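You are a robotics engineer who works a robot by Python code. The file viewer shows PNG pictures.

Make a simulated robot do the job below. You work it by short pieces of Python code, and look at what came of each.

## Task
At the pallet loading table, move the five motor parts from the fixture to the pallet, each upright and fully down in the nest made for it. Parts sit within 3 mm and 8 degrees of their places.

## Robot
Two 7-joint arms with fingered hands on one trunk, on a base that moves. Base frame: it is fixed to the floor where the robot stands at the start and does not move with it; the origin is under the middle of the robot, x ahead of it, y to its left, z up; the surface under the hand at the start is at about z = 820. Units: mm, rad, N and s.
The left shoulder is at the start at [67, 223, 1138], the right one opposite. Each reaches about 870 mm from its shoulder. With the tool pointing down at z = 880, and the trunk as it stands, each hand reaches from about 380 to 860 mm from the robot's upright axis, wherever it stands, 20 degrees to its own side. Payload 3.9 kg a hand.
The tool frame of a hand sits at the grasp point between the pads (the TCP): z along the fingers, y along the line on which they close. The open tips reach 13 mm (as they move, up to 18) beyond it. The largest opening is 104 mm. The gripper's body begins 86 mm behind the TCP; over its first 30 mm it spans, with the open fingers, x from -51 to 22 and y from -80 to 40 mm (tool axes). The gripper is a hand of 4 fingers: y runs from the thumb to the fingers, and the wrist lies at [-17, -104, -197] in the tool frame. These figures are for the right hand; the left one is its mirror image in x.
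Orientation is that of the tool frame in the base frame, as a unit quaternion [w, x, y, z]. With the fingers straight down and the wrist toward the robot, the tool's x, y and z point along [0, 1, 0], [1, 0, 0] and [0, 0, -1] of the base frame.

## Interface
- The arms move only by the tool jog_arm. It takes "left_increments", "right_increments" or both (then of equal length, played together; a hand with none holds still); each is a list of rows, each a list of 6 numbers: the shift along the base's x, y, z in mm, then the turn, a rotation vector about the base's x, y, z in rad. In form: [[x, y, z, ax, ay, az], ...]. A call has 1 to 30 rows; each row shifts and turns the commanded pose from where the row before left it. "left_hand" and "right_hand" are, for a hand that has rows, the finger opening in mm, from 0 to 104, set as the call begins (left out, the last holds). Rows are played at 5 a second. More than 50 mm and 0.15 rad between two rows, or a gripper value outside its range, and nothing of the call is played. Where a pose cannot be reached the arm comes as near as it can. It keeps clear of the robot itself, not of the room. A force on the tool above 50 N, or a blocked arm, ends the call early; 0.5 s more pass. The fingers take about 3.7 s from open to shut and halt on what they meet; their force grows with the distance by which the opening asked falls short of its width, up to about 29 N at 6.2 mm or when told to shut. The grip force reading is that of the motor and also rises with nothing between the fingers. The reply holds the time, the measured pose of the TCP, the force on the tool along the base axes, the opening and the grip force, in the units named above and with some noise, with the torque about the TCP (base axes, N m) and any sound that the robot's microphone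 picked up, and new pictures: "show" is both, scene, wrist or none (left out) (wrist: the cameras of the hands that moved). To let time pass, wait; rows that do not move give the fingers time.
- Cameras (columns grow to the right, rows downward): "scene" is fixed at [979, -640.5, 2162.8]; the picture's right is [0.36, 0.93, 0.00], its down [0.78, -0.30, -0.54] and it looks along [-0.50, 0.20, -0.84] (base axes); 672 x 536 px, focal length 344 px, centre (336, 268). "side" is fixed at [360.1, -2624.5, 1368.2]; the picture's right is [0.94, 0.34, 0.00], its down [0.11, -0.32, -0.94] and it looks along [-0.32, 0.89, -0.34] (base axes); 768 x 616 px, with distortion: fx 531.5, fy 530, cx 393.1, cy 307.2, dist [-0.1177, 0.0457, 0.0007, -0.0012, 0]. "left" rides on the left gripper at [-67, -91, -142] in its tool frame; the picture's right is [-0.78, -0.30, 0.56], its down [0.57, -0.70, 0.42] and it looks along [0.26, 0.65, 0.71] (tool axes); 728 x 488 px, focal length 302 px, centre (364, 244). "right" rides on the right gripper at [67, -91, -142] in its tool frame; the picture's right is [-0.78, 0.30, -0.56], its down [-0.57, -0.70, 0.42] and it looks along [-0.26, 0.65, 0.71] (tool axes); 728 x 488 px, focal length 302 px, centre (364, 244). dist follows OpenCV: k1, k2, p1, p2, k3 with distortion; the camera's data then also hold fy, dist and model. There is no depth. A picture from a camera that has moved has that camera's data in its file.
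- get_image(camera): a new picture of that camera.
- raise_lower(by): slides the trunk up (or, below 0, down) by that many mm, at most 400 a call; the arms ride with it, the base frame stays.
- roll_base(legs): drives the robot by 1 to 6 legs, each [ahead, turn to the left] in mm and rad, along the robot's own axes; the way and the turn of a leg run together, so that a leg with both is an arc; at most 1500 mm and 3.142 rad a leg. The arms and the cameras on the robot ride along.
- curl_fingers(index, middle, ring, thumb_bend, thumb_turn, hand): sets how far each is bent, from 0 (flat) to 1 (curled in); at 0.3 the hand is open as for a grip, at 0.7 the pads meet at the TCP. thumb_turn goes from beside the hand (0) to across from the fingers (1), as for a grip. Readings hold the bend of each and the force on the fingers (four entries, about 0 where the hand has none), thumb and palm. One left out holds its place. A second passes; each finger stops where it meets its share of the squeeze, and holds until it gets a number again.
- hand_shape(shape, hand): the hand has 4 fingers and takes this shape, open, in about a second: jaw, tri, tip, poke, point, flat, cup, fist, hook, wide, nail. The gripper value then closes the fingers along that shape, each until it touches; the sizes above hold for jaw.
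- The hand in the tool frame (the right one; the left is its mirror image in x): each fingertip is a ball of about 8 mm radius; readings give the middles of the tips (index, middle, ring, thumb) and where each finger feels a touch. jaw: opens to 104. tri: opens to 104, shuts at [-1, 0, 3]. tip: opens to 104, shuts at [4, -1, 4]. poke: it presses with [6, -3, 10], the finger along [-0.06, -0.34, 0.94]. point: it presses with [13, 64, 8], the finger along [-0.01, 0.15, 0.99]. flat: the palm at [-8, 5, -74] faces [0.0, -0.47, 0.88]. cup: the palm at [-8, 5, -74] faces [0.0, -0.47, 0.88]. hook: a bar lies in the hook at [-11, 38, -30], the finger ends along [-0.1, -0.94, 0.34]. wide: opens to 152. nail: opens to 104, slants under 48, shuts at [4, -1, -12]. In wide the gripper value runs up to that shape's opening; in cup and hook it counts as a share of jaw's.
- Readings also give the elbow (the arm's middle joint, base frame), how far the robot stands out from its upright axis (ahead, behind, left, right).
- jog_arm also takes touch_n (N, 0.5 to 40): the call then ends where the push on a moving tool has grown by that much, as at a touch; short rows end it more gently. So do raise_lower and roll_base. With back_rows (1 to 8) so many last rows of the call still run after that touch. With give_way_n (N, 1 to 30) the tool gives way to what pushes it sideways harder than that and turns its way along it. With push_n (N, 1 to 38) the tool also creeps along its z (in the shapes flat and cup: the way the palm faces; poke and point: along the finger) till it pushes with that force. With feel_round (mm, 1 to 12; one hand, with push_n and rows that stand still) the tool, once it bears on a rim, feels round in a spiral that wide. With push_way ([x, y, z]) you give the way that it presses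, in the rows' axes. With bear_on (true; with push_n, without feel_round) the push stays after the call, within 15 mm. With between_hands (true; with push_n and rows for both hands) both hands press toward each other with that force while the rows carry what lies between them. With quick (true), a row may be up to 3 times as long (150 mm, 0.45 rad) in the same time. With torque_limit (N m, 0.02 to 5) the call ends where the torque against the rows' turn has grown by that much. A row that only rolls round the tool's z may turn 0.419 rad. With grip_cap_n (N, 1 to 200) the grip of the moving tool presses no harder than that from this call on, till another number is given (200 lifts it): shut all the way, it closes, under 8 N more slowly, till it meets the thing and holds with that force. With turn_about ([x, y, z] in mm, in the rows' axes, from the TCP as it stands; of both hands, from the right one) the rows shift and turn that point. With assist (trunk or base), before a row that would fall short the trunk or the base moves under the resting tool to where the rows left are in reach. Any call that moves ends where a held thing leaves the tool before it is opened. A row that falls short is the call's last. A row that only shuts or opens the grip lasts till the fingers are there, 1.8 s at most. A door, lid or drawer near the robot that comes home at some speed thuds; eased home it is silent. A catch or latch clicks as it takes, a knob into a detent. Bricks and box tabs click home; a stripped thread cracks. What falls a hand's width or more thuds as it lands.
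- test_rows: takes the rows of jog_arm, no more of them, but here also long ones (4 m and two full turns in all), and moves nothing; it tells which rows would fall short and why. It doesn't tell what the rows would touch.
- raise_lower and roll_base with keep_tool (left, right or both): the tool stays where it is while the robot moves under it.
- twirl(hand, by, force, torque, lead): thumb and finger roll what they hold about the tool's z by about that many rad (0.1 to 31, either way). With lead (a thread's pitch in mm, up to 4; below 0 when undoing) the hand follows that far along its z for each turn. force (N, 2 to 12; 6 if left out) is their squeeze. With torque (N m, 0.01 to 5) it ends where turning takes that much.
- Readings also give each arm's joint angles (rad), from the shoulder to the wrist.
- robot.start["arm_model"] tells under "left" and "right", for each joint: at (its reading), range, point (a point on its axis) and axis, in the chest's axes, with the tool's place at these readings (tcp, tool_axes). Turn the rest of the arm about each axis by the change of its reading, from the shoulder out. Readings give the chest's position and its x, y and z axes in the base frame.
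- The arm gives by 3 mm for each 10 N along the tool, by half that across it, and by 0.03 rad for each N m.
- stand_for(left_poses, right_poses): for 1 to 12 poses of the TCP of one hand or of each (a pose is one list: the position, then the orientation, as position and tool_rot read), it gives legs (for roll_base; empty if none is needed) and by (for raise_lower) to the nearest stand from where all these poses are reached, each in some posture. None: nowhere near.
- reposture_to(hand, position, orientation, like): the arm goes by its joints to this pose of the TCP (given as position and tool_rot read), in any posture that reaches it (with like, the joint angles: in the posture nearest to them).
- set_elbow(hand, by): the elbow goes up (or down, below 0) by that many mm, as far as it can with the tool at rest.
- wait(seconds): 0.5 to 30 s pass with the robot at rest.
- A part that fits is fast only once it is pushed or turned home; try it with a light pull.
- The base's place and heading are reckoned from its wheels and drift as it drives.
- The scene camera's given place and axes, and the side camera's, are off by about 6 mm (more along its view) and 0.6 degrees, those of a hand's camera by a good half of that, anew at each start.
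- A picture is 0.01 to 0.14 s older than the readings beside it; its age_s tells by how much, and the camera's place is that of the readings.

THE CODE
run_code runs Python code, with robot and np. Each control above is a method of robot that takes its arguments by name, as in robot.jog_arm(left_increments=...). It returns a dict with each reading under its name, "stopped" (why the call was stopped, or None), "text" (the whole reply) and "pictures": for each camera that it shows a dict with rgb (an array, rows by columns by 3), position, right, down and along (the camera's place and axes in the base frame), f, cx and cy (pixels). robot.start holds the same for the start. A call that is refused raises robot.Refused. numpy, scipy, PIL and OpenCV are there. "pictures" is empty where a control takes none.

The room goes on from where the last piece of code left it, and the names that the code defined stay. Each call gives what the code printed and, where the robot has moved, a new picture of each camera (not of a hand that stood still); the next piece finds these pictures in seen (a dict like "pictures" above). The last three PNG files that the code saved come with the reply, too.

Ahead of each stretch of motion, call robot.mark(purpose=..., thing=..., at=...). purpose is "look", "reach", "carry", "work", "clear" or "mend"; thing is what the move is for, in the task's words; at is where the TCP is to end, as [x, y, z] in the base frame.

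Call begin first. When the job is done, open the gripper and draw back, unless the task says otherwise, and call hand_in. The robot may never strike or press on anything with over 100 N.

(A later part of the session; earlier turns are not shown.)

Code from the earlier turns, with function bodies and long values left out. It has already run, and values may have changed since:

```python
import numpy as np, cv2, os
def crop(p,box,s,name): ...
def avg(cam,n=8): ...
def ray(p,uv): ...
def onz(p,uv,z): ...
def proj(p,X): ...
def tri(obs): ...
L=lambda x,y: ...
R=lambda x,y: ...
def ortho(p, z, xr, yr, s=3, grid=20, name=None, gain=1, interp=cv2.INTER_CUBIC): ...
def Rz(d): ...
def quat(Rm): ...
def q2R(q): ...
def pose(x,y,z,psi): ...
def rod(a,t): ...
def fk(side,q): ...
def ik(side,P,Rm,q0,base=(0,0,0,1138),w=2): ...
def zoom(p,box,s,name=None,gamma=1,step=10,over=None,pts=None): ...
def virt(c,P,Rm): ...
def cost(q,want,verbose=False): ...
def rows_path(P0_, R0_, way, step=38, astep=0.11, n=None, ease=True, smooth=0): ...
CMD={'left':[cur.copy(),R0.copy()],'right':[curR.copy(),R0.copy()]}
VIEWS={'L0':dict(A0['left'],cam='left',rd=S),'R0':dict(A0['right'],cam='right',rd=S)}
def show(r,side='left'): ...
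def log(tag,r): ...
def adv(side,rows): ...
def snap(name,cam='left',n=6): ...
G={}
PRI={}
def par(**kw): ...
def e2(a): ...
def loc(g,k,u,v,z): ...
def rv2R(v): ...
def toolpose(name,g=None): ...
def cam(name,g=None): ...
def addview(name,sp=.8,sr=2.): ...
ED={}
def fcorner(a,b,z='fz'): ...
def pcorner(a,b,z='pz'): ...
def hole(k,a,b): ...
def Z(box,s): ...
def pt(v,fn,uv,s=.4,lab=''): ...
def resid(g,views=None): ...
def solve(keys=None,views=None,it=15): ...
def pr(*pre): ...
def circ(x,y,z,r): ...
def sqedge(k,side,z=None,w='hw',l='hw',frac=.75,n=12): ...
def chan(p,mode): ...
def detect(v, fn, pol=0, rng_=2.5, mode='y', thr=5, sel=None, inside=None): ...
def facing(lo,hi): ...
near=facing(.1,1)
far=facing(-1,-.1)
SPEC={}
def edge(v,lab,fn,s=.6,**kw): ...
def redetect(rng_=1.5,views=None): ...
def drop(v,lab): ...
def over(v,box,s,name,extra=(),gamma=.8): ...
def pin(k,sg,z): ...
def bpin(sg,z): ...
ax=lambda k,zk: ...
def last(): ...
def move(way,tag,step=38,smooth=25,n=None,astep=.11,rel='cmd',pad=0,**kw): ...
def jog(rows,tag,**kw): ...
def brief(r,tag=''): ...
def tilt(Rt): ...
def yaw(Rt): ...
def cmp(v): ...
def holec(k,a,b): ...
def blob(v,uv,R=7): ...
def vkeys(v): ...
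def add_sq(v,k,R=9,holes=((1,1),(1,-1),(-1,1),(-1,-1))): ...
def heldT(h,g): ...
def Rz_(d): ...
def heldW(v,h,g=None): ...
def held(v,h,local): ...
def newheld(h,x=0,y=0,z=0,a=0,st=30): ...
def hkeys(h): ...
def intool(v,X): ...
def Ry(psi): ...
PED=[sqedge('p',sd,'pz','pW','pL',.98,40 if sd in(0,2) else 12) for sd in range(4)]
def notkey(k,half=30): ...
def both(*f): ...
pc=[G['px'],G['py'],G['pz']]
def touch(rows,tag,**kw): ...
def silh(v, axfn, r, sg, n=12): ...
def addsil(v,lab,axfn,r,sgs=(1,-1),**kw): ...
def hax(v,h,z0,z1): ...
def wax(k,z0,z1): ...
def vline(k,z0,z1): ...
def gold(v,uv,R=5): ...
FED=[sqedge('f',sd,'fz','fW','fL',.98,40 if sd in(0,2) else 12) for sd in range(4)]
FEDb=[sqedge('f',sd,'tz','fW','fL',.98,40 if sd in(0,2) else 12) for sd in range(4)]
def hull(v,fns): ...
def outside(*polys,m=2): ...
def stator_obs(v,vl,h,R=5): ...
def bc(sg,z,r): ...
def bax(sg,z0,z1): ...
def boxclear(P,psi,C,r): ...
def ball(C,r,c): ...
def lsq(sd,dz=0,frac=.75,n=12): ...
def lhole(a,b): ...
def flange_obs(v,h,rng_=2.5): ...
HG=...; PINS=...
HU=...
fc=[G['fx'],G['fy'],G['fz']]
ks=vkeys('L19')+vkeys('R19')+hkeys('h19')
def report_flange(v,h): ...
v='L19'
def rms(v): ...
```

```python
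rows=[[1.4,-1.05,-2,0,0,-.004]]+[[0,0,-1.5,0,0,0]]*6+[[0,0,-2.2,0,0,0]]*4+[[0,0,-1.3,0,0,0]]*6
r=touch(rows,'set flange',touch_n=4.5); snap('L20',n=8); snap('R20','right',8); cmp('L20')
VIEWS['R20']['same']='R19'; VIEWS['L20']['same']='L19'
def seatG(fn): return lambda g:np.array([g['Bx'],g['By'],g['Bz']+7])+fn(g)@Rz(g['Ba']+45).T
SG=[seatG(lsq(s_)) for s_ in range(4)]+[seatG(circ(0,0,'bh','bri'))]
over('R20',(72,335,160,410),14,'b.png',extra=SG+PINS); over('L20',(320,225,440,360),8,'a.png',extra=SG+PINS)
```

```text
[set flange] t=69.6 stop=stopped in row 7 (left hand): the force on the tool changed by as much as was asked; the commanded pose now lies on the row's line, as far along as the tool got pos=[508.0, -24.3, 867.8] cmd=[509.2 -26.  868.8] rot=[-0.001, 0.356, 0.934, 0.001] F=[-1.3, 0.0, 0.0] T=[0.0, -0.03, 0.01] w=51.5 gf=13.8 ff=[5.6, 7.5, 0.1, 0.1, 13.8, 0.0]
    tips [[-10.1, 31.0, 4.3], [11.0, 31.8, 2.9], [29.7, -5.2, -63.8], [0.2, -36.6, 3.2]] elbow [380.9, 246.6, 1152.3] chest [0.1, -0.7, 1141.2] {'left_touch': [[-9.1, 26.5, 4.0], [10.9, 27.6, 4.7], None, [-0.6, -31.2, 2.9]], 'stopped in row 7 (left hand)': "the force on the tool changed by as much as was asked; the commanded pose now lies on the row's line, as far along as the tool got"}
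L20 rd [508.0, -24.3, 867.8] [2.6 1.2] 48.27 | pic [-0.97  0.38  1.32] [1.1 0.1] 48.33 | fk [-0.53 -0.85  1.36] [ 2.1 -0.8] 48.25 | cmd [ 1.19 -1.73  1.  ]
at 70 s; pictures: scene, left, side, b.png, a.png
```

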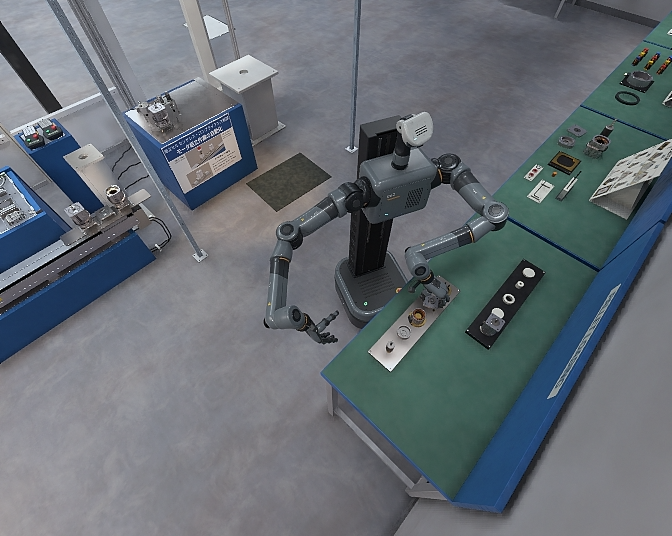

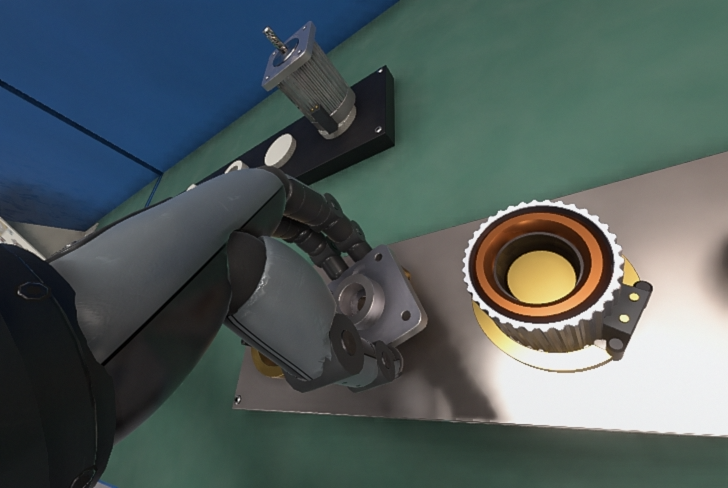

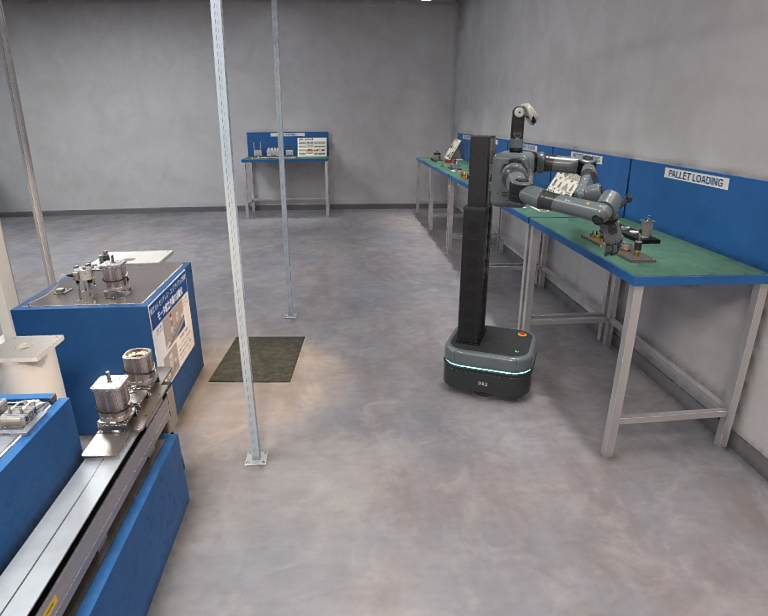

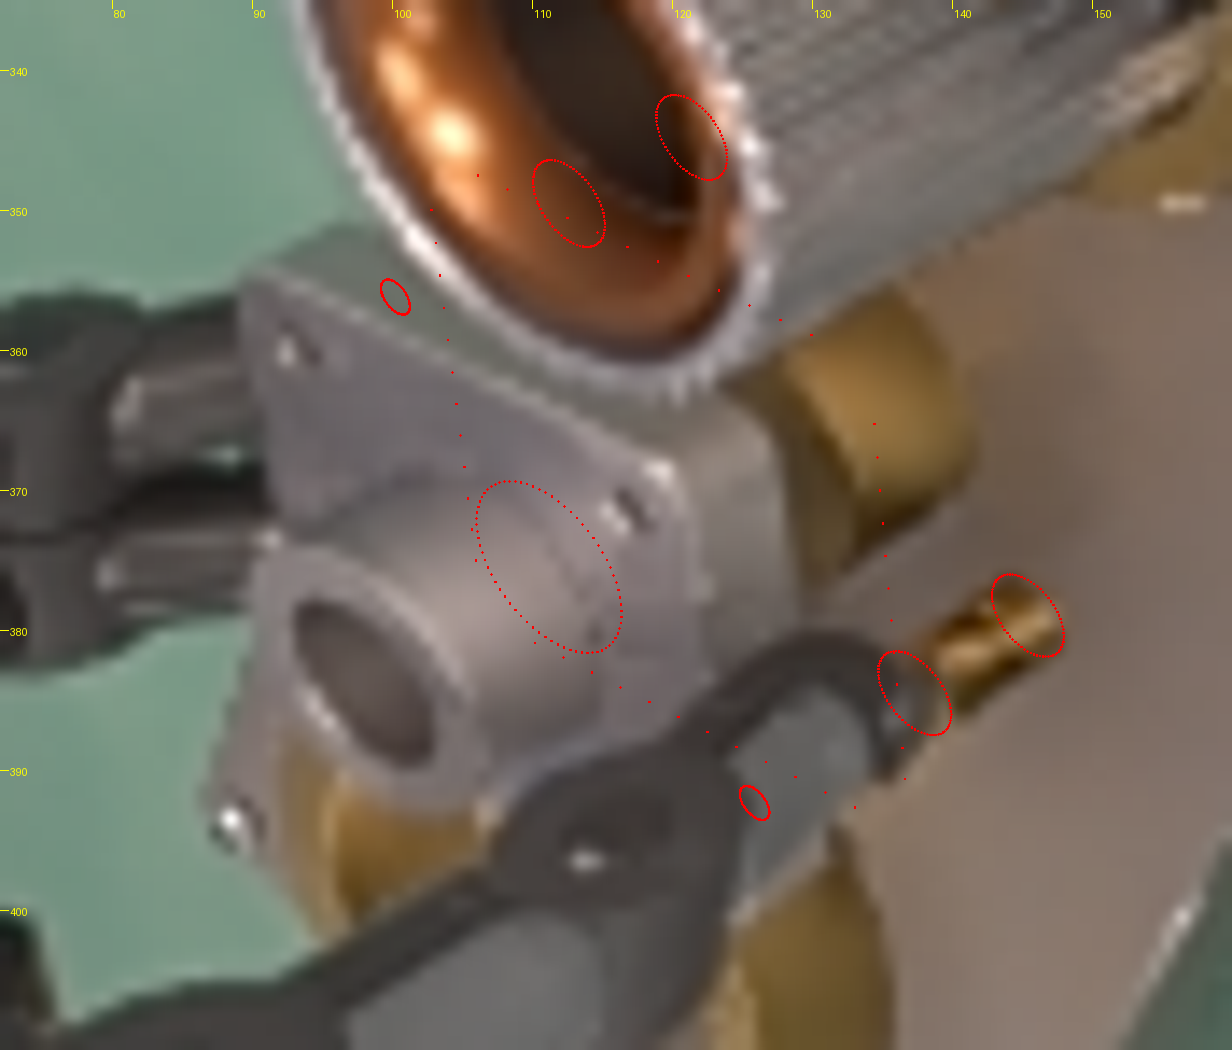

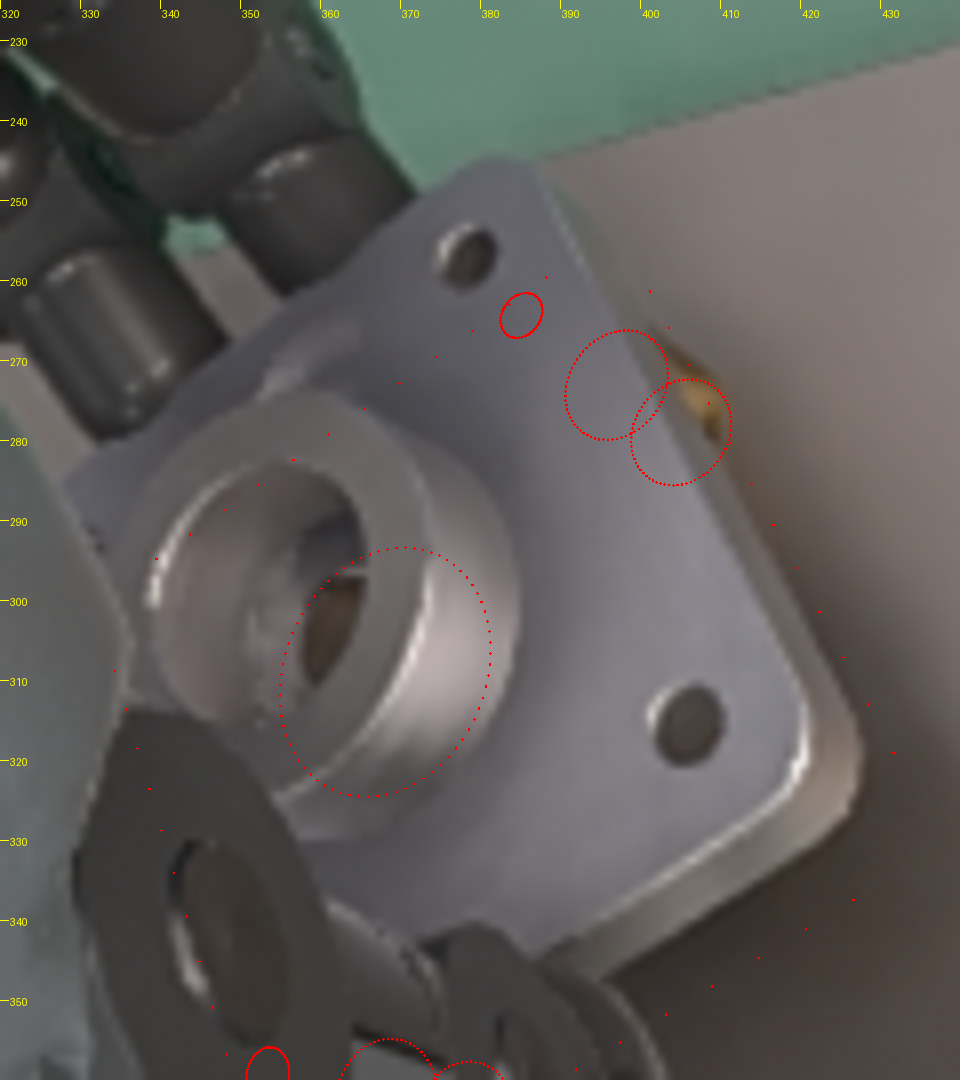

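```python
def clone_static(src,dst):
    VIEWS[dst].pop('same',None); addview(dst,1.5); VIEWS[dst]['mask']=VIEWS[src].get('mask',[])
    for i in range(6): G[f'v{dst}_{i}']=G[f'v{src}_{i}']
    for (v,l),(fn,s_,kw) in list(SPEC.items()):
        if v==src and not l.startswith('h'): edge(dst,l,fn,s_,**dict(kw,rng_=2.5))
    solve(vkeys(dst),[dst]); redetect(views=[dst]); solve(vkeys(dst),[dst])
clone_static('L19','L20'); drop('L20','padf'); clone_static('R19','R20'); drop('R20','pads1'); drop('R20','pads-1')
for i in range(3,6): PRI[f'vL20_{i}']=(G[f'vL19_{i}'],1.5); PRI[f'vR20_{i}']=(G[f'vR19_{i}'],1.)
newheld('h20',*[G['h19'+s_] for s_ in('_x','_y','_z','_a')],st=15); PRI['h20_z']=(0.2,.7)
flange_obs('L20','h20'); v='R20'
edge(v,'hbi',held('L20','h20',circ(0,0,'bh','bri')),pol=-1,rng_=1.5,s=.8)
edge(v,'hg0',held('L20','h20',lsq(0)),pol=1,rng_=1.2,inside=heldW('L20','h20')[0],sel=lambda X,uv,c:uv[:,1]<372)
ks=vkeys('L20')+vkeys('R20')+hkeys('h20')
solve(ks,['L20','R20']); redetect(1.2,views=['L20','R20']); solve(ks,['L20','R20']); pr('vL20','vR20','h20'); report_flange('L20','h20'); print(toolpose('L20')[0]-toolpose('L19')[0])
print(rms('L20')); print(rms('R20'))
HG=[held('L20','h20',lsq(s_,dz)) for s_ in range(4) for dz in (0,-7)]+[held('L20','h20',lhole(a,b)) for a in(1,-1) for b in(1,-1)]+[held('L20','h20',circ(0,0,'bh',r_)) for r_ in('br','bri')]+[held('L20','h20',circ(0,0,0,'br'))]
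over('R20',(82,345,150,400),18,'b.png',extra=HG+PINS); over('L20',(320,235,440,360),9,'a.png',extra=HG)
```

```text
vL20_0=-0.64±0.0  vL20_1=-0.60±0.0  vL20_2=0.41±0.1  vL20_3=2.65±0.7  vL20_4=0.51±0.6  vL20_5=1.41±0.6  vR20_0=0.23±0.3  vR20_1=-0.16±0.3  vR20_2=-0.91±0.4  vR20_3=-0.04±0.8  vR20_4=0.28±0.9  vR20_5=0.67±0.7  h20_x=0.31±0.1  h20_y=-1.81±0.2  h20_z=-0.03±0.3  h20_rx=2.65±4.8  h20_ry=-24.62±9.0  h20_a=1.00±0.2
centre [505.92 -26.05 868.23] axis [-16.04  14.56 999.7 ] diag 4.410430642629407 Ba 4.436138333931614
  pin - hole [-0.1   1.06 -0.5 ]
  pin - hole [-0.13  1.03  0.38]
[ 1.83 -1.76 -6.83]
{'pe0': (0.05, 12), 'pe2': (0.12, 20), 'pe1': (0.09, 5), 'Cbot': (0.21, 19), 'Cpost': (0.1, 48), 'pstat': (-0.1, 72), 'Atop': (-0.19, 14), 'fb2': (-0.09, 9), 'ft0': (-0.02, 21), 'ft3': (-0.35, 4), 'hge0': (0.03, 4), 'hge2': (-0.04, 4), 'hge3': (-0.04, 12), 'hgh1-1': (0.15, 72), 'hgh-1-1': (-0.16, 72)}
{'dcapi': (0.0, 71), 'Ebot': (-0.15, 34), 'Abot': (0.19, 11), 'pstat': (0.2, 70), 'Bbot': (0.2, 16), 'Ctop': (-0.35, 4), 'pe0': (-0.11, 13), 'pe2': (-0.19, 40), 'pe3': (-0.18, 12), 'hbi': (0.24, 67), 'hg0': (-0.2, 7)}
at 70 s; pictures: b.png, a.png
```

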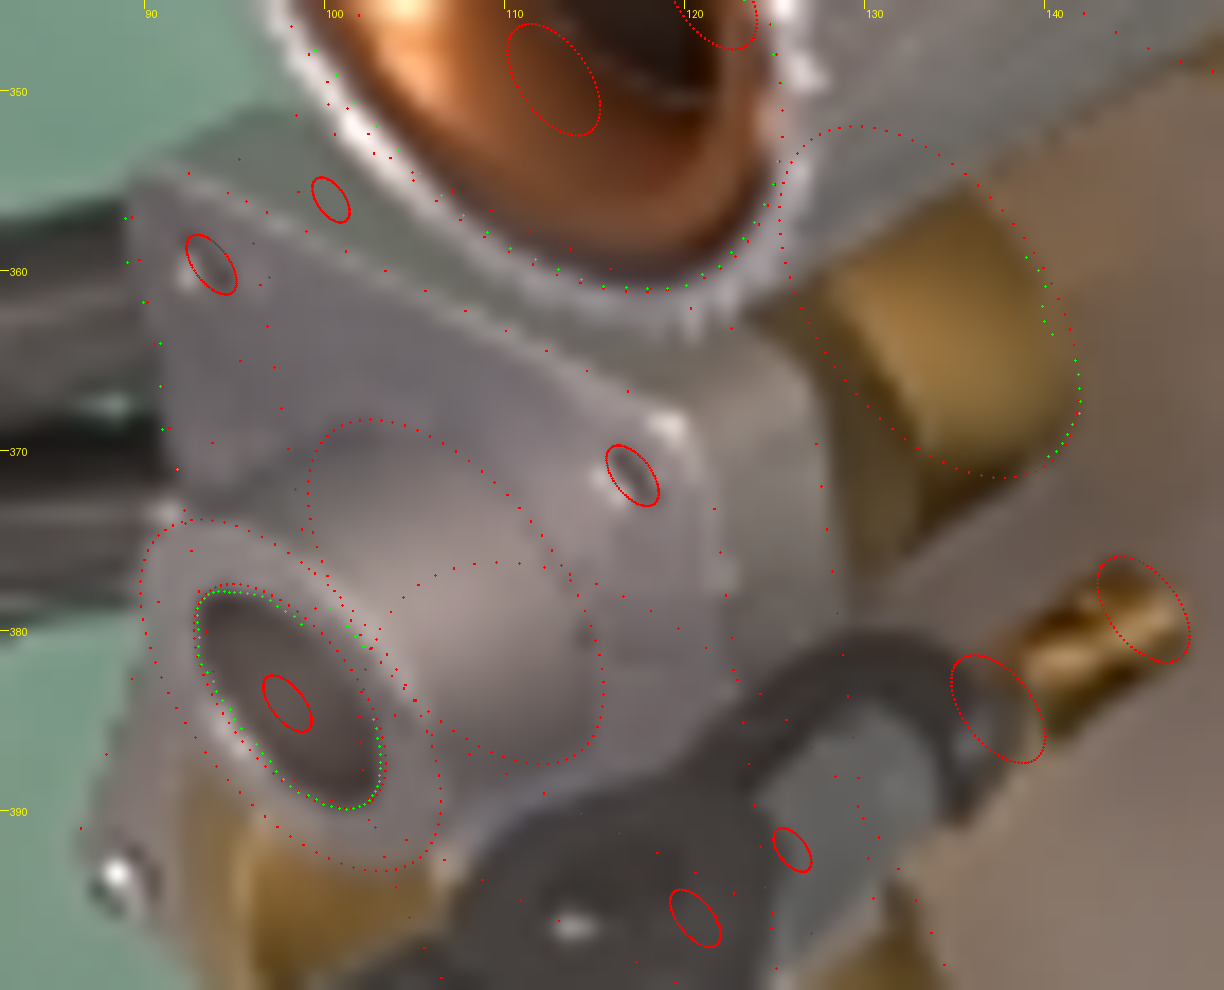

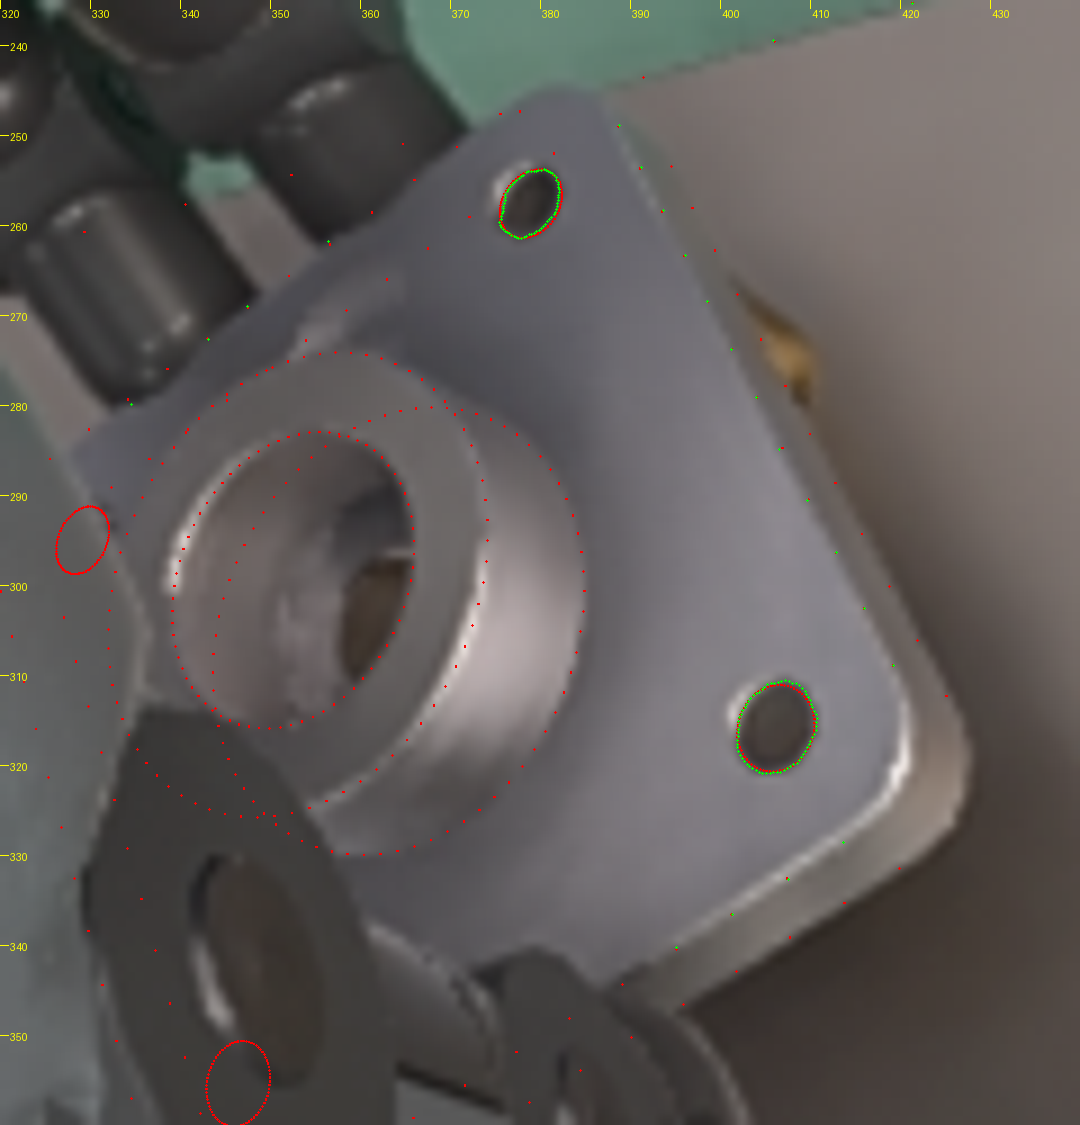

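```python
rows=[[-.1,.95,0,0,0,0],[0,0,-.5,0,0,0]]+[[0,0,-1.2,0,0,0]]*3+[[0,0,-2,0,0,0]]*4+[[0,0,-1.3,0,0,0]]*6
r=touch(rows,'set flange 2',touch_n=5); snap('L21',n=8); snap('R21','right',8); cmp('L21')
VIEWS['R21']['same']='R20'; VIEWS['L21']['same']='L20'
over('R21',(72,335,160,410),14,'b.png',extra=SG+PINS); over('L21',(320,225,440,360),8,'a.png',extra=SG+PINS)
```

```text
[set flange 2] t=73.1 stop=stopped in row 15 (left hand): the force on the tool changed by as much as was asked; the commanded pose now lies on the row's line, as far along as the tool got pos=[507.7, -23.6, 853.2] cmd=[509.1 -25.1 854.2] rot=[-0.001, 0.357, 0.934, 0.001] F=[-0.4, 0.2, 1.2] T=[0.01, 0.0, -0.02] w=50.7 gf=14.5 ff=[5.9, 8.3, 0.0, 0.1, 14.4, 0.0]
    tips [[-10.1, 31.0, 4.3], [11.2, 30.5, 3.2], [29.8, -4.0, -65.1], [-1.4, -36.9, 3.3]] elbow [383.5, 248.6, 1144.1] chest [-0.1, -0.6, 1140.4] {'left_touch': [[-9.4, 27.2, 4.2], [10.1, 26.2, 3.5], None, [0.4, -32.0, 3.3]], 'stopped in row 15 (left hand)': "the force on the tool changed by as much as was asked; the commanded pose now lies on the row's line, as far along as the tool got"}
L21 rd [507.7, -23.6, 853.2] [2.6 1.2] 48.16 | pic [-0.72  0.55  0.98] [2.5 0.3] 48.2 | fk [-0.61 -0.63  0.19] [ 2.8 -0.8] 48.15 | cmd [ 1.39 -1.48  1.  ]
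at 73 s; pictures: scene, left, side, b.png, a.png
```

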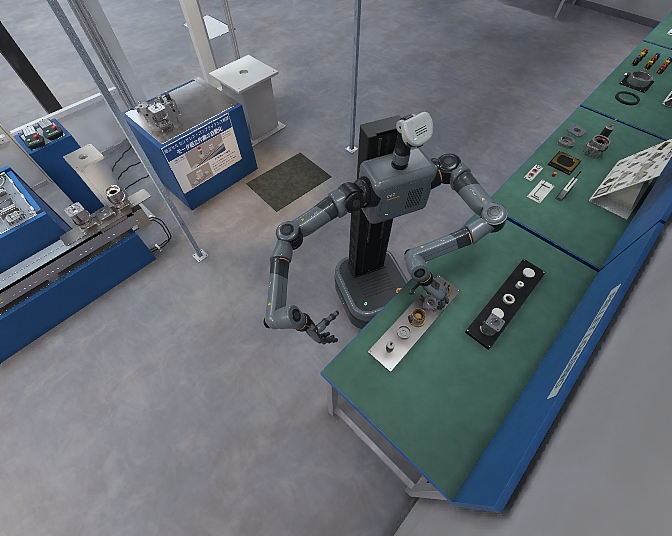

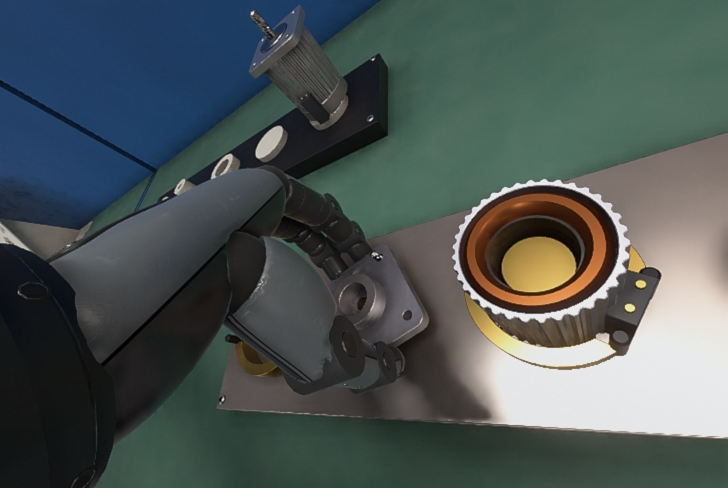

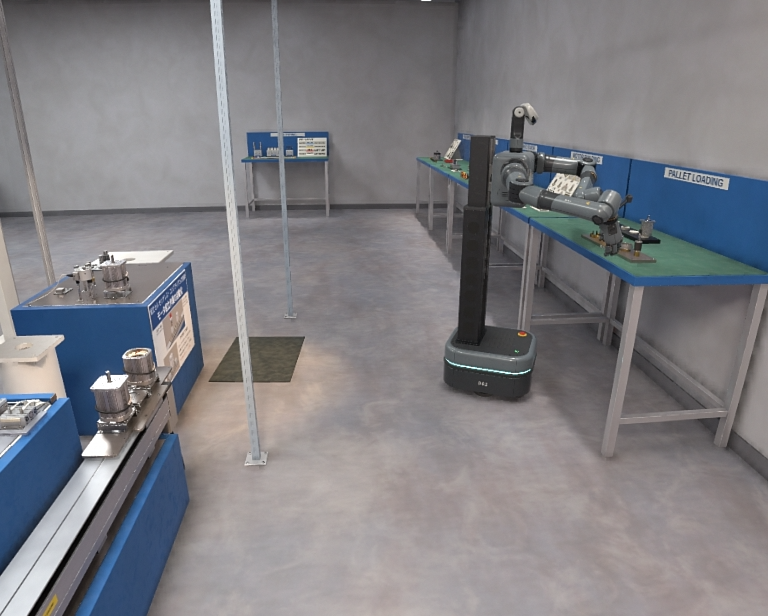

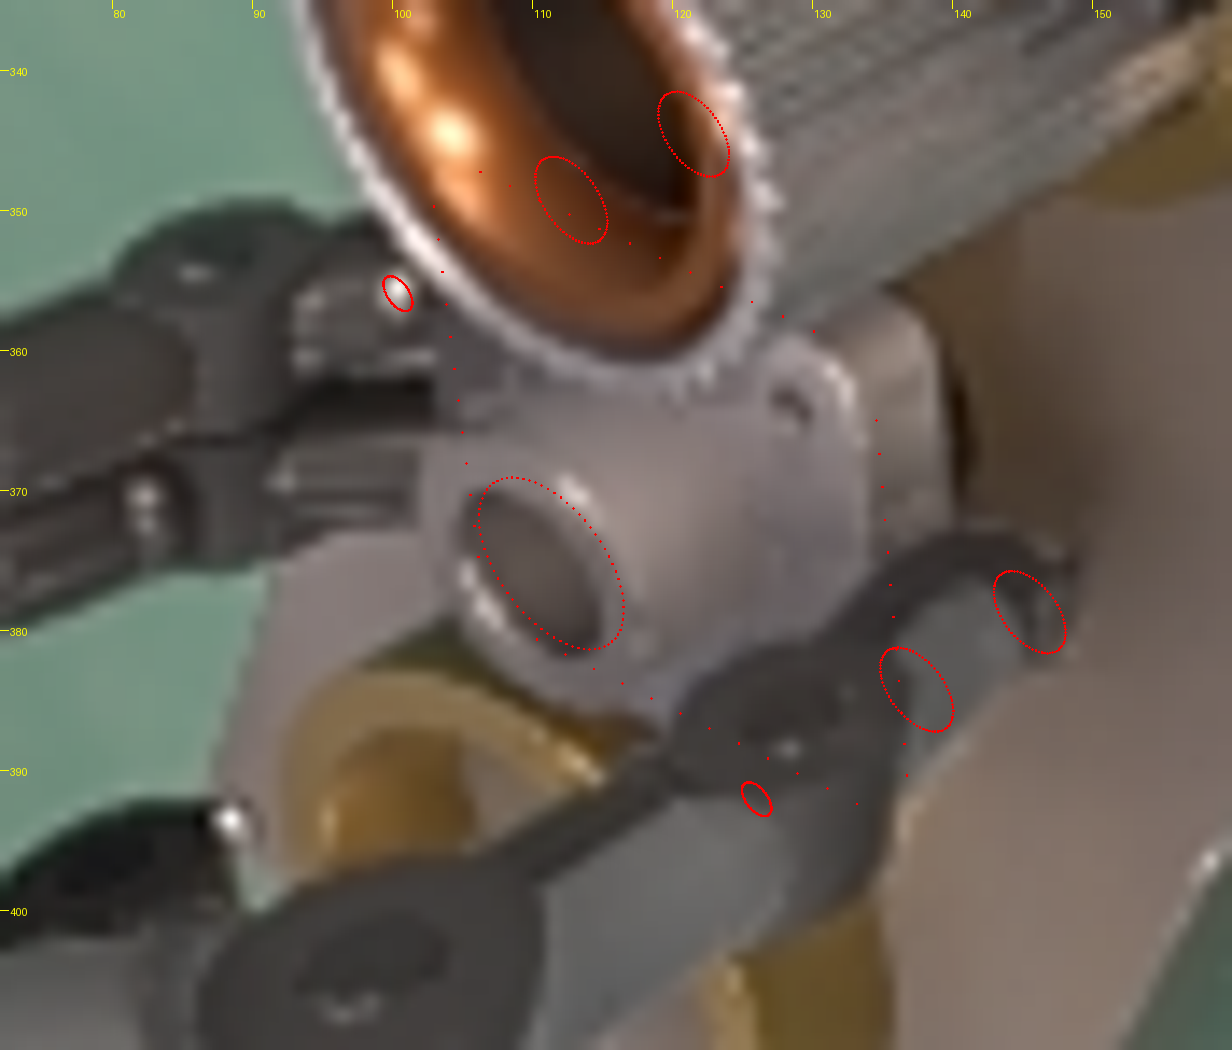

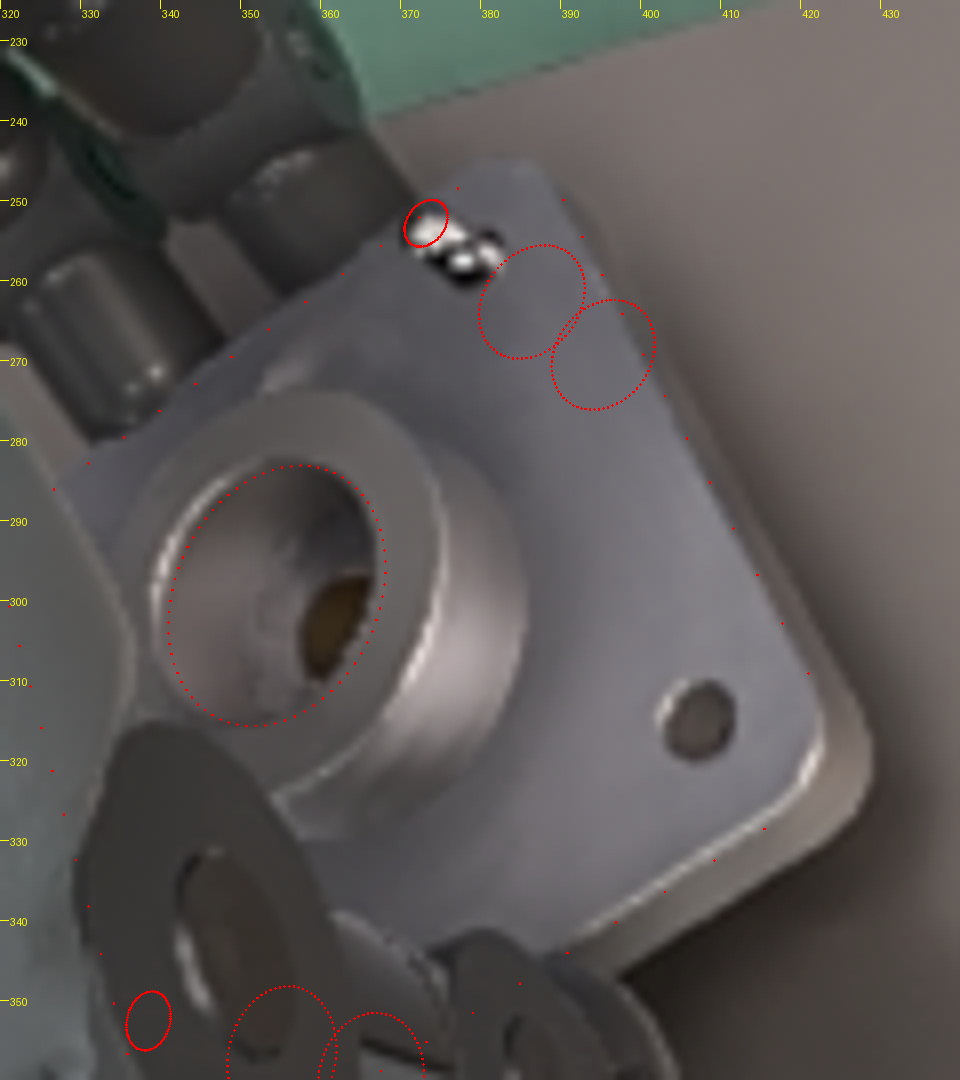

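```python
for h in ('h18','h19','h20'): PRI[h+'_z']=(G[h+'_z'],5)
c=CMD['left'][0].copy()
up=[[0]*6]*3+[[0,0,6,0,0,0],[0,0,13,0,0,0],[0,0,11,0,0,0]]
psiM=G['ma']-.1; mc=np.array([G['mx']+.3,G['my']+.7,0]); nm,tm=e2(G['ma']); tg=mc+[0,0,906.5]; rotM=G['Aa']-(G['ma']+180); print(tg,rotM)
way=[(mc-95*nm-20*tm+[0,0,962],Ry(psiM+4)),(mc-22*nm+[0,0,970],Ry(psiM)),(mc+[0,0,955],Ry(psiM)),(tg,Ry(psiM))]
rows=rows_path(c+[0,0,30],CMD['left'][1],way,step=28,smooth=14); pp=c+[0,0,30]+np.cumsum(np.array(rows)[:,:3],0); print([(round((P-mc)@nm),round((P-mc)@tm),round(P[2])) for P in pp])
nxt=[[0,0,35,0,0,0]]+rows_path(tg+[0,0,35],Ry(psiM),[((G['Ax'],G['Ay'],935),Ry(psiM+rotM))],n=6,ease=False)+[[0,0,-44,0,0,0]]
t=robot.test_rows(left_increments=[[0,0,30,0,0,0]]+rows+nxt)['text']; print(t)
if t.startswith('every row'):
    robot.mark(purpose='clear',thing='motor part: flange',at=[float(c[0]),float(c[1]),float(c[2]+29)])
    r=jog(up,'release flange',left_hand=70); snap('L22')
    if r['stopped'] is None and max(r['left_finger forces'])<.5:
        CMD['left'][0][2]=r['left_position'][2]+2
        rows=rows_path(*CMD['left'],way,step=28,smooth=14)
        robot.mark(purpose='reach',thing='motor part: assembled motor',at=tg.tolist())
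        r=jog(rows,'reach motor',left_hand=82); snap('L23'); snap('R23','right',10); cmp('L23'); addview('L23',1.2); VIEWS['R23']['same']='R20'
        over('R23',(78,310,178,445),9,'c.png',extra=SG+PINS)
        over('L23',(280,190,480,420),5,'a.png',extra=[sqedge('m',s_) for s_ in range(4)]+[holec('m',a,b) for a in(1,-1) for b in (1,-1)]+[circ('mx','my',848,28)])
```

```text
[695.87 132.59 906.5 ] -93.30650558692247
[(-231, -53, 888), (-213, -49, 898), (-191, -43, 910), (-169, -38, 922), (-146, -32, 935), (-123, -27, 947), (-101, -21, 958), (-77, -15, 964), (-52, -8, 967), (-27, -2, 968), (-6, 0, 958), (0, 0, 935), (0, 0, 915), (0, 0, 906)]
every row is in reach
left fingertips at the last pose, as now bent (base frame): [[470.0, 27.0, 886.0], [489.0, 36.0, 887.0], [492.0, 76.0, 955.0], [450.0, 93.0, 887.0]]
[release flange] t=75.6 stop=None pos=[507.5, -24.7, 882.1] cmd=[509.1 -25.1 884.2] rot=[-0.001, 0.356, 0.934, 0.001] F=[0.2, 0.7, -0.2] T=[0.0, -0.02, -0.02] w=68.6 gf=0.2 ff=[0.1, 0.1, 0.1, 0.0, 0.0, 0.0]
    tips [[-11.2, 42.9, 4.3], [10.7, 41.6, 3.7], [30.0, -6.7, -54.3], [0.2, -44.4, 3.8]] elbow [380.1, 249.8, 1153.8] chest [0.3, -0.8, 1140.5] {}
[reach motor] t=78.8 stop=None pos=[695.0, 133.8, 905.6] cmd=[695.9 132.6 906.5] rot=[-0.001, 0.52, 0.854, 0.001] F=[0.3, 0.5, 0.2] T=[-0.02, -0.01, 0.01] w=81.2 gf=0.1 ff=[0.0, 0.0, 0.0, 0.1, 0.1, 0.1]
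    tips [[-10.4, 49.0, 3.6], [11.3, 48.3, 3.6], [30.0, -6.7, -54.3], [-0.3, -49.4, 3.2]] elbow [350.2, 345.5, 1173.7] chest [0.0, -0.7, 1140.3] {}
L23 rd [695.0, 133.8, 905.6] [2.7 0.7] 27.33 | pic [-0.04  0.28  0.24] [-1.4  2.4] 27.31 | fk [ 0.45 -0.6  -0.23] [1.2 0.8] 27.27 | cmd [ 0.87 -1.21  0.9 ]
at 79 s; pictures: scene, left, side, c.png, a.png
```

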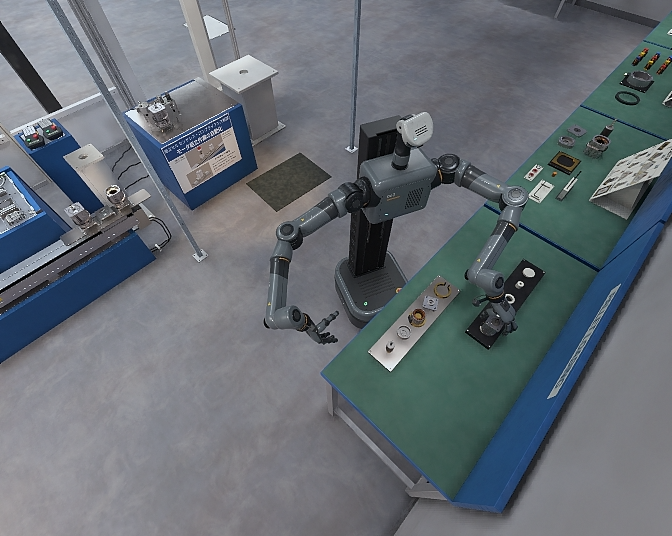

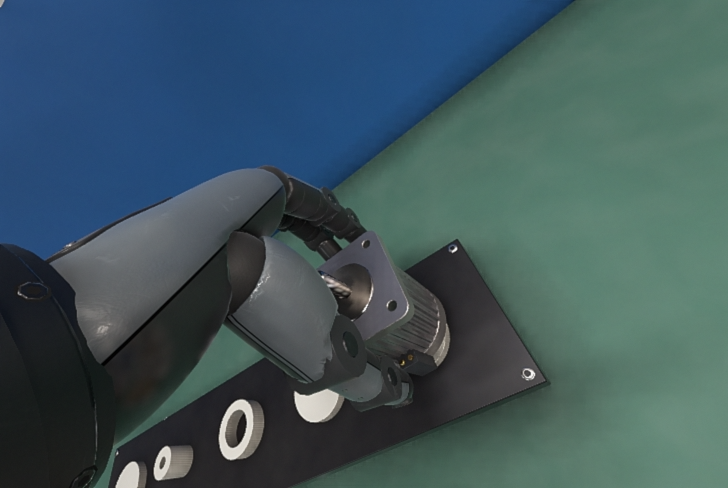

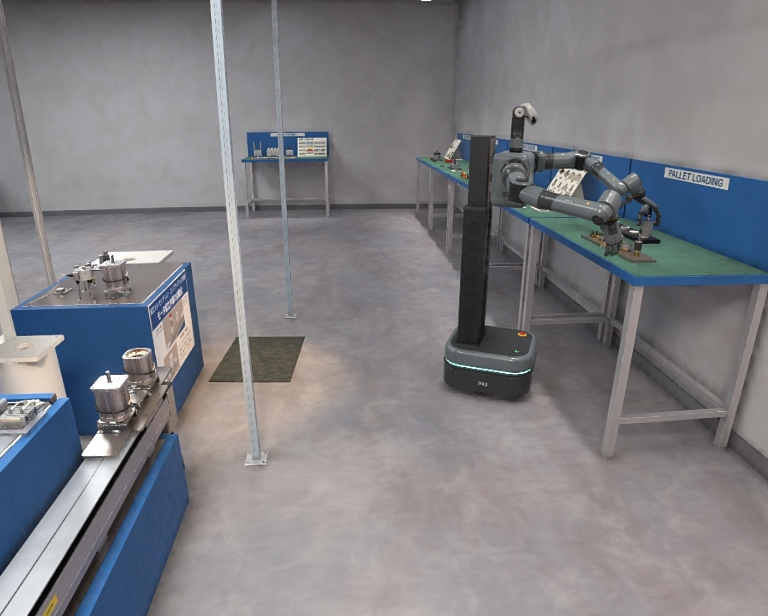

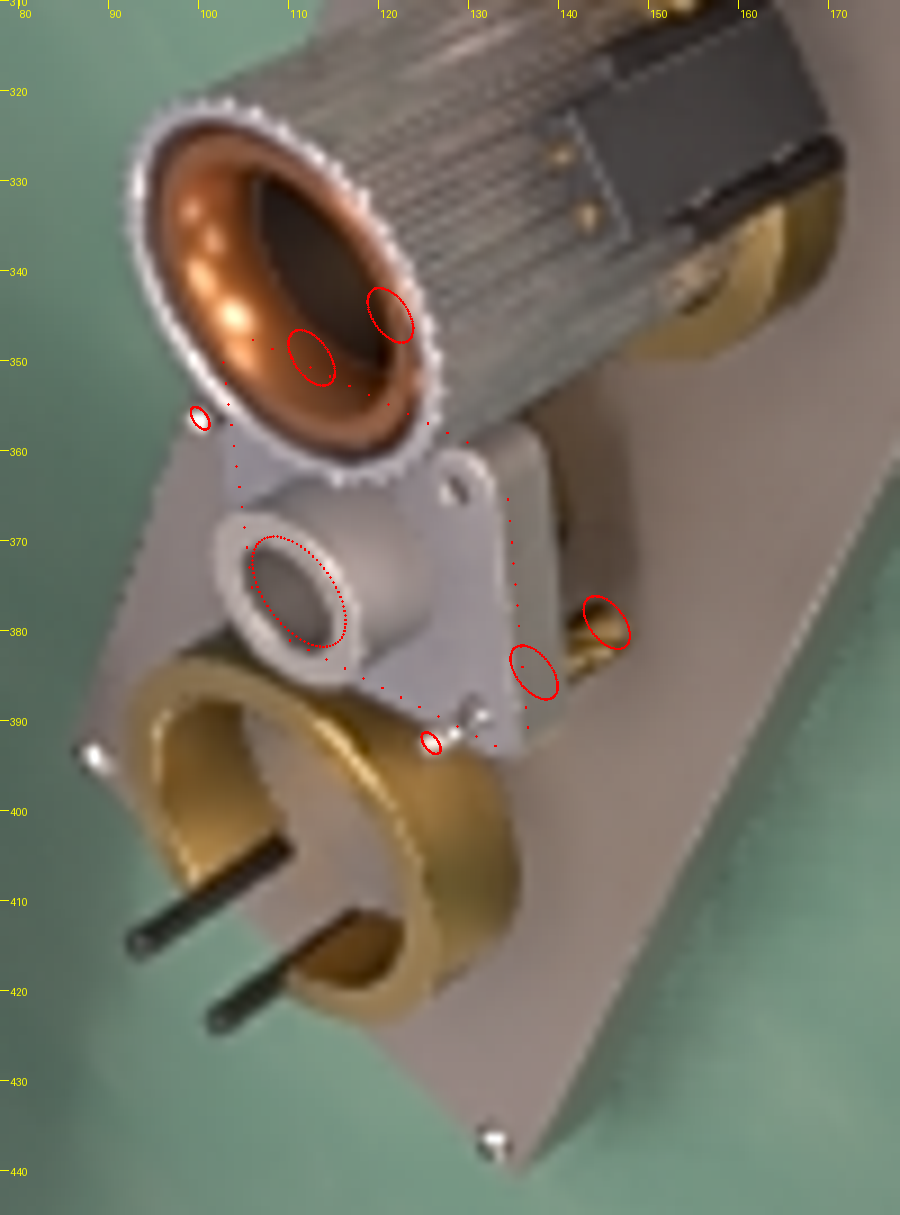

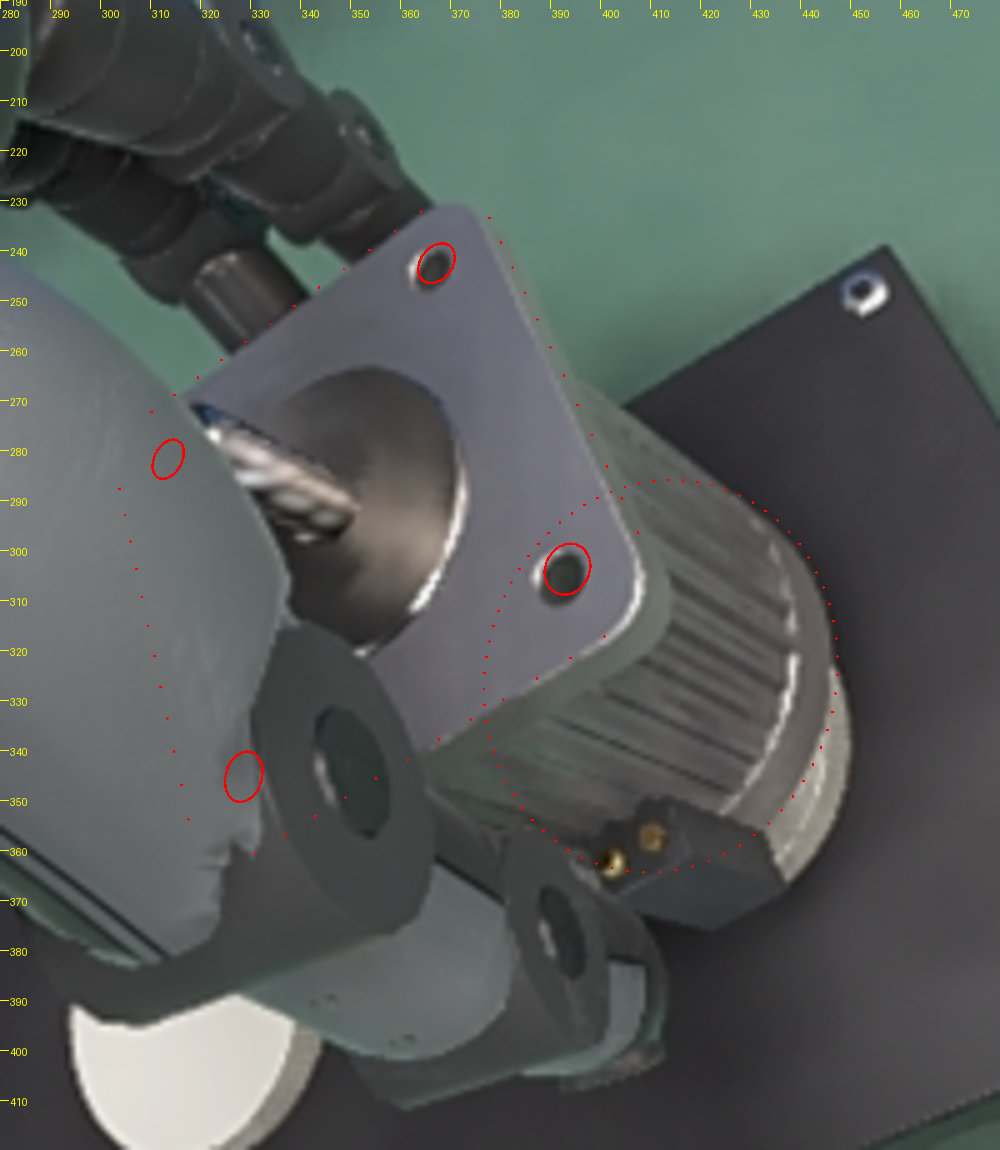

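```python
v='L23'; VIEWS[v]['mask']=[[(0,240),(265,160),(345,205),(367,228),(318,266),(338,312),(348,315),(366,345),(388,355),(415,378),(415,405),(357,413),(290,397),(270,360),(225,335),(110,450),(100,488),(0,488)]]
for sd in (0,2,3): edge(v,f'me{sd}',sqedge('m',sd),pol=-1,mode='gold',inside=[G['mx'],G['my'],G['mz']],s=.5)
for a,b in [(1,-1),(-1,-1)]: edge(v,f'mh{a}{b}',holec('m',a,b),1.5,pol=-1)
MH=outside(hull(v,[circ('mx','my',840,32),circ('mx','my',924,38)]))
edge(v,'rbush',circ('rx','ry','fz','rr3'),pol=1,sel=near); edge(v,'kring',circ('cx','cy','kz','kr'),pol=1,sel=far); edge(v,'kringb',circ('cx','cy','fz','kr'),pol=1,sel=near)
edge(v,'fb2',FEDb[2],1.,pol=-1,mode='y',inside=fc,thr=8); edge(v,'ft3',FED[3],.6,pol=-1,mode='y',inside=fc,thr=8); edge(v,'ft0',FED[0],.6,pol=-1,mode='y',inside=fc,thr=8,sel=MH)
par(mbu=-35,mbv=6,mbz=878,mzb=847,mr=28,mo=0,mdr=17.5,mdh=1)
def mb(sg,z): return lambda g:loc(g,'m',g['mbu'],sg*g['mbv']+g['mo'],g[z])
z=Z((280,190),5); pt(v,mb(-1,'mzb'),z(783,886),.7); pt(v,mb(1,'mzb'),z(712,930),.8)
z=Z((360,20),5); pt('L17',mb(1,'mbz'),z(806,1043),.7); pt('L17',mb(-1,'mbz'),z(934,955),.7); pt('L17',mb(1,'mzb'),z(863,1183),.7); pt('L17',mb(-1,'mzb'),z(976,1104),1.)
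z=Z((545,55),6); pt('L1',mb(1,'mbz'),z(808,866),.7); pt('L1',mb(-1,'mbz'),z(924,782),.7)
edge(v,'mbody',circ('mx','my','mzb','mr'),pol=-1,sel=lambda X,uv,c:(uv[:,1]>330)&(uv[:,1]<354)&(uv[:,0]>420))
edge('L17','mbody',circ('mx','my','mzb','mr'),pol=-1,sel=lambda X,uv,c:(uv[:,1]>240)&(uv[:,0]>476)&(uv[:,0]<518))
edge('L1','mbody',circ('mx','my','mzb','mr'),pol=-1,sel=lambda X,uv,c:(uv[:,1]>210)&(uv[:,0]>605)&(uv[:,0]<657))
for vv in ['L1','L17','L23']: edge(vv,'mdisc',circ('mx','my',lambda g:g['mz']+g['mdh'],'mdr'),pol=-1,sel=far,rng_=3)
ks=vkeys(v)+['mbu','mbv','mbz','mzb','mr','mo','mdr','mdh']; vs=['L1','L17','L23']
solve(ks,vs); redetect(views=vs); solve(ks,vs); pr('vL23','m'); print(rms(v))
c0=intool(v,[G['mx'],G['my'],G['mz']]); print('motor top in tool',c0,yaw(toolpose(v)[1]))
if abs(c0[0])<2.2 and abs(c0[1])<2:
    r=jog([[0]*6],'close motor',left_hand=0,grip_cap_n=29); snap('L24'); VIEWS['L24']['same']='L23'
    over('L24',(280,190,480,420),5,'a.png',extra=[sqedge('m',s_) for s_ in range(4)]+[holec('m',a,b) for a in(1,-1) for b in (1,-1)]+[circ('mx','my','mzb','mr'),FED[3],FED[0]])
```

```text
mx=695.57±0.5  my=131.89±0.5  ma=27.25±0.1  mz=922.32±0.4  vL23_0=1.02±0.1  vL23_1=-0.17±0.1  vL23_2=-0.45±0.2  vL23_3=0.31±0.7  vL23_4=1.51±1.3  vL23_5=0.82±0.5  mbu=-34.89±0.2  mbv=5.86±0.1  mbz=877.53±0.4  mzb=849.04±0.6  mr=28.04±0.3  mo=-0.03±0.2  mdr=16.75±0.1  mdh=1.51±0.1
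{'mh1-1': (0.15, 72), 'mh-1-1': (0.05, 72), 'rbush': (0.01, 34), 'kring': (-0.01, 34), 'kringb': (0.01, 34), 'fb2': (-0.09, 14), 'ft3': (-0.21, 12), 'ft0': (-0.01, 25), 'mbody': (0.19, 7), 'mdisc': (0.0, 13)}
motor top in tool [ -1.32  -1.27 -17.16] 27.35694004929428
[close motor] t=80.9 stop=None pos=[696.9, 134.0, 905.5] cmd=[695.9 132.6 906.5] rot=[0.0, 0.52, 0.854, 0.0] F=[-0.7, -1.9, 0.2] T=[-0.02, 0.06, 0.05] w=43.6 gf=29.4 ff=[14.9, 13.3, 0.1, 0.0, 29.4, 0.0]
    tips [[-9.7, 30.9, 3.4], [11.2, 29.2, 2.9], [29.6, -6.4, -58.1], [0.1, -33.9, 2.8]] elbow [352.5, 343.2, 1170.6] chest [-0.4, -0.8, 1140.3] {'left_mean force': [-0.15, -0.38, 0.07], 'left_touch': [[-8.1, 25.8, 3.9], [8.9, 24.5, 3.2], None, [-0.3, -28.6, 3.7]], 'right_mean force': [-0.02, -0.07, -0.06]}
at 81 s; pictures: scene, left, side, a.png
```

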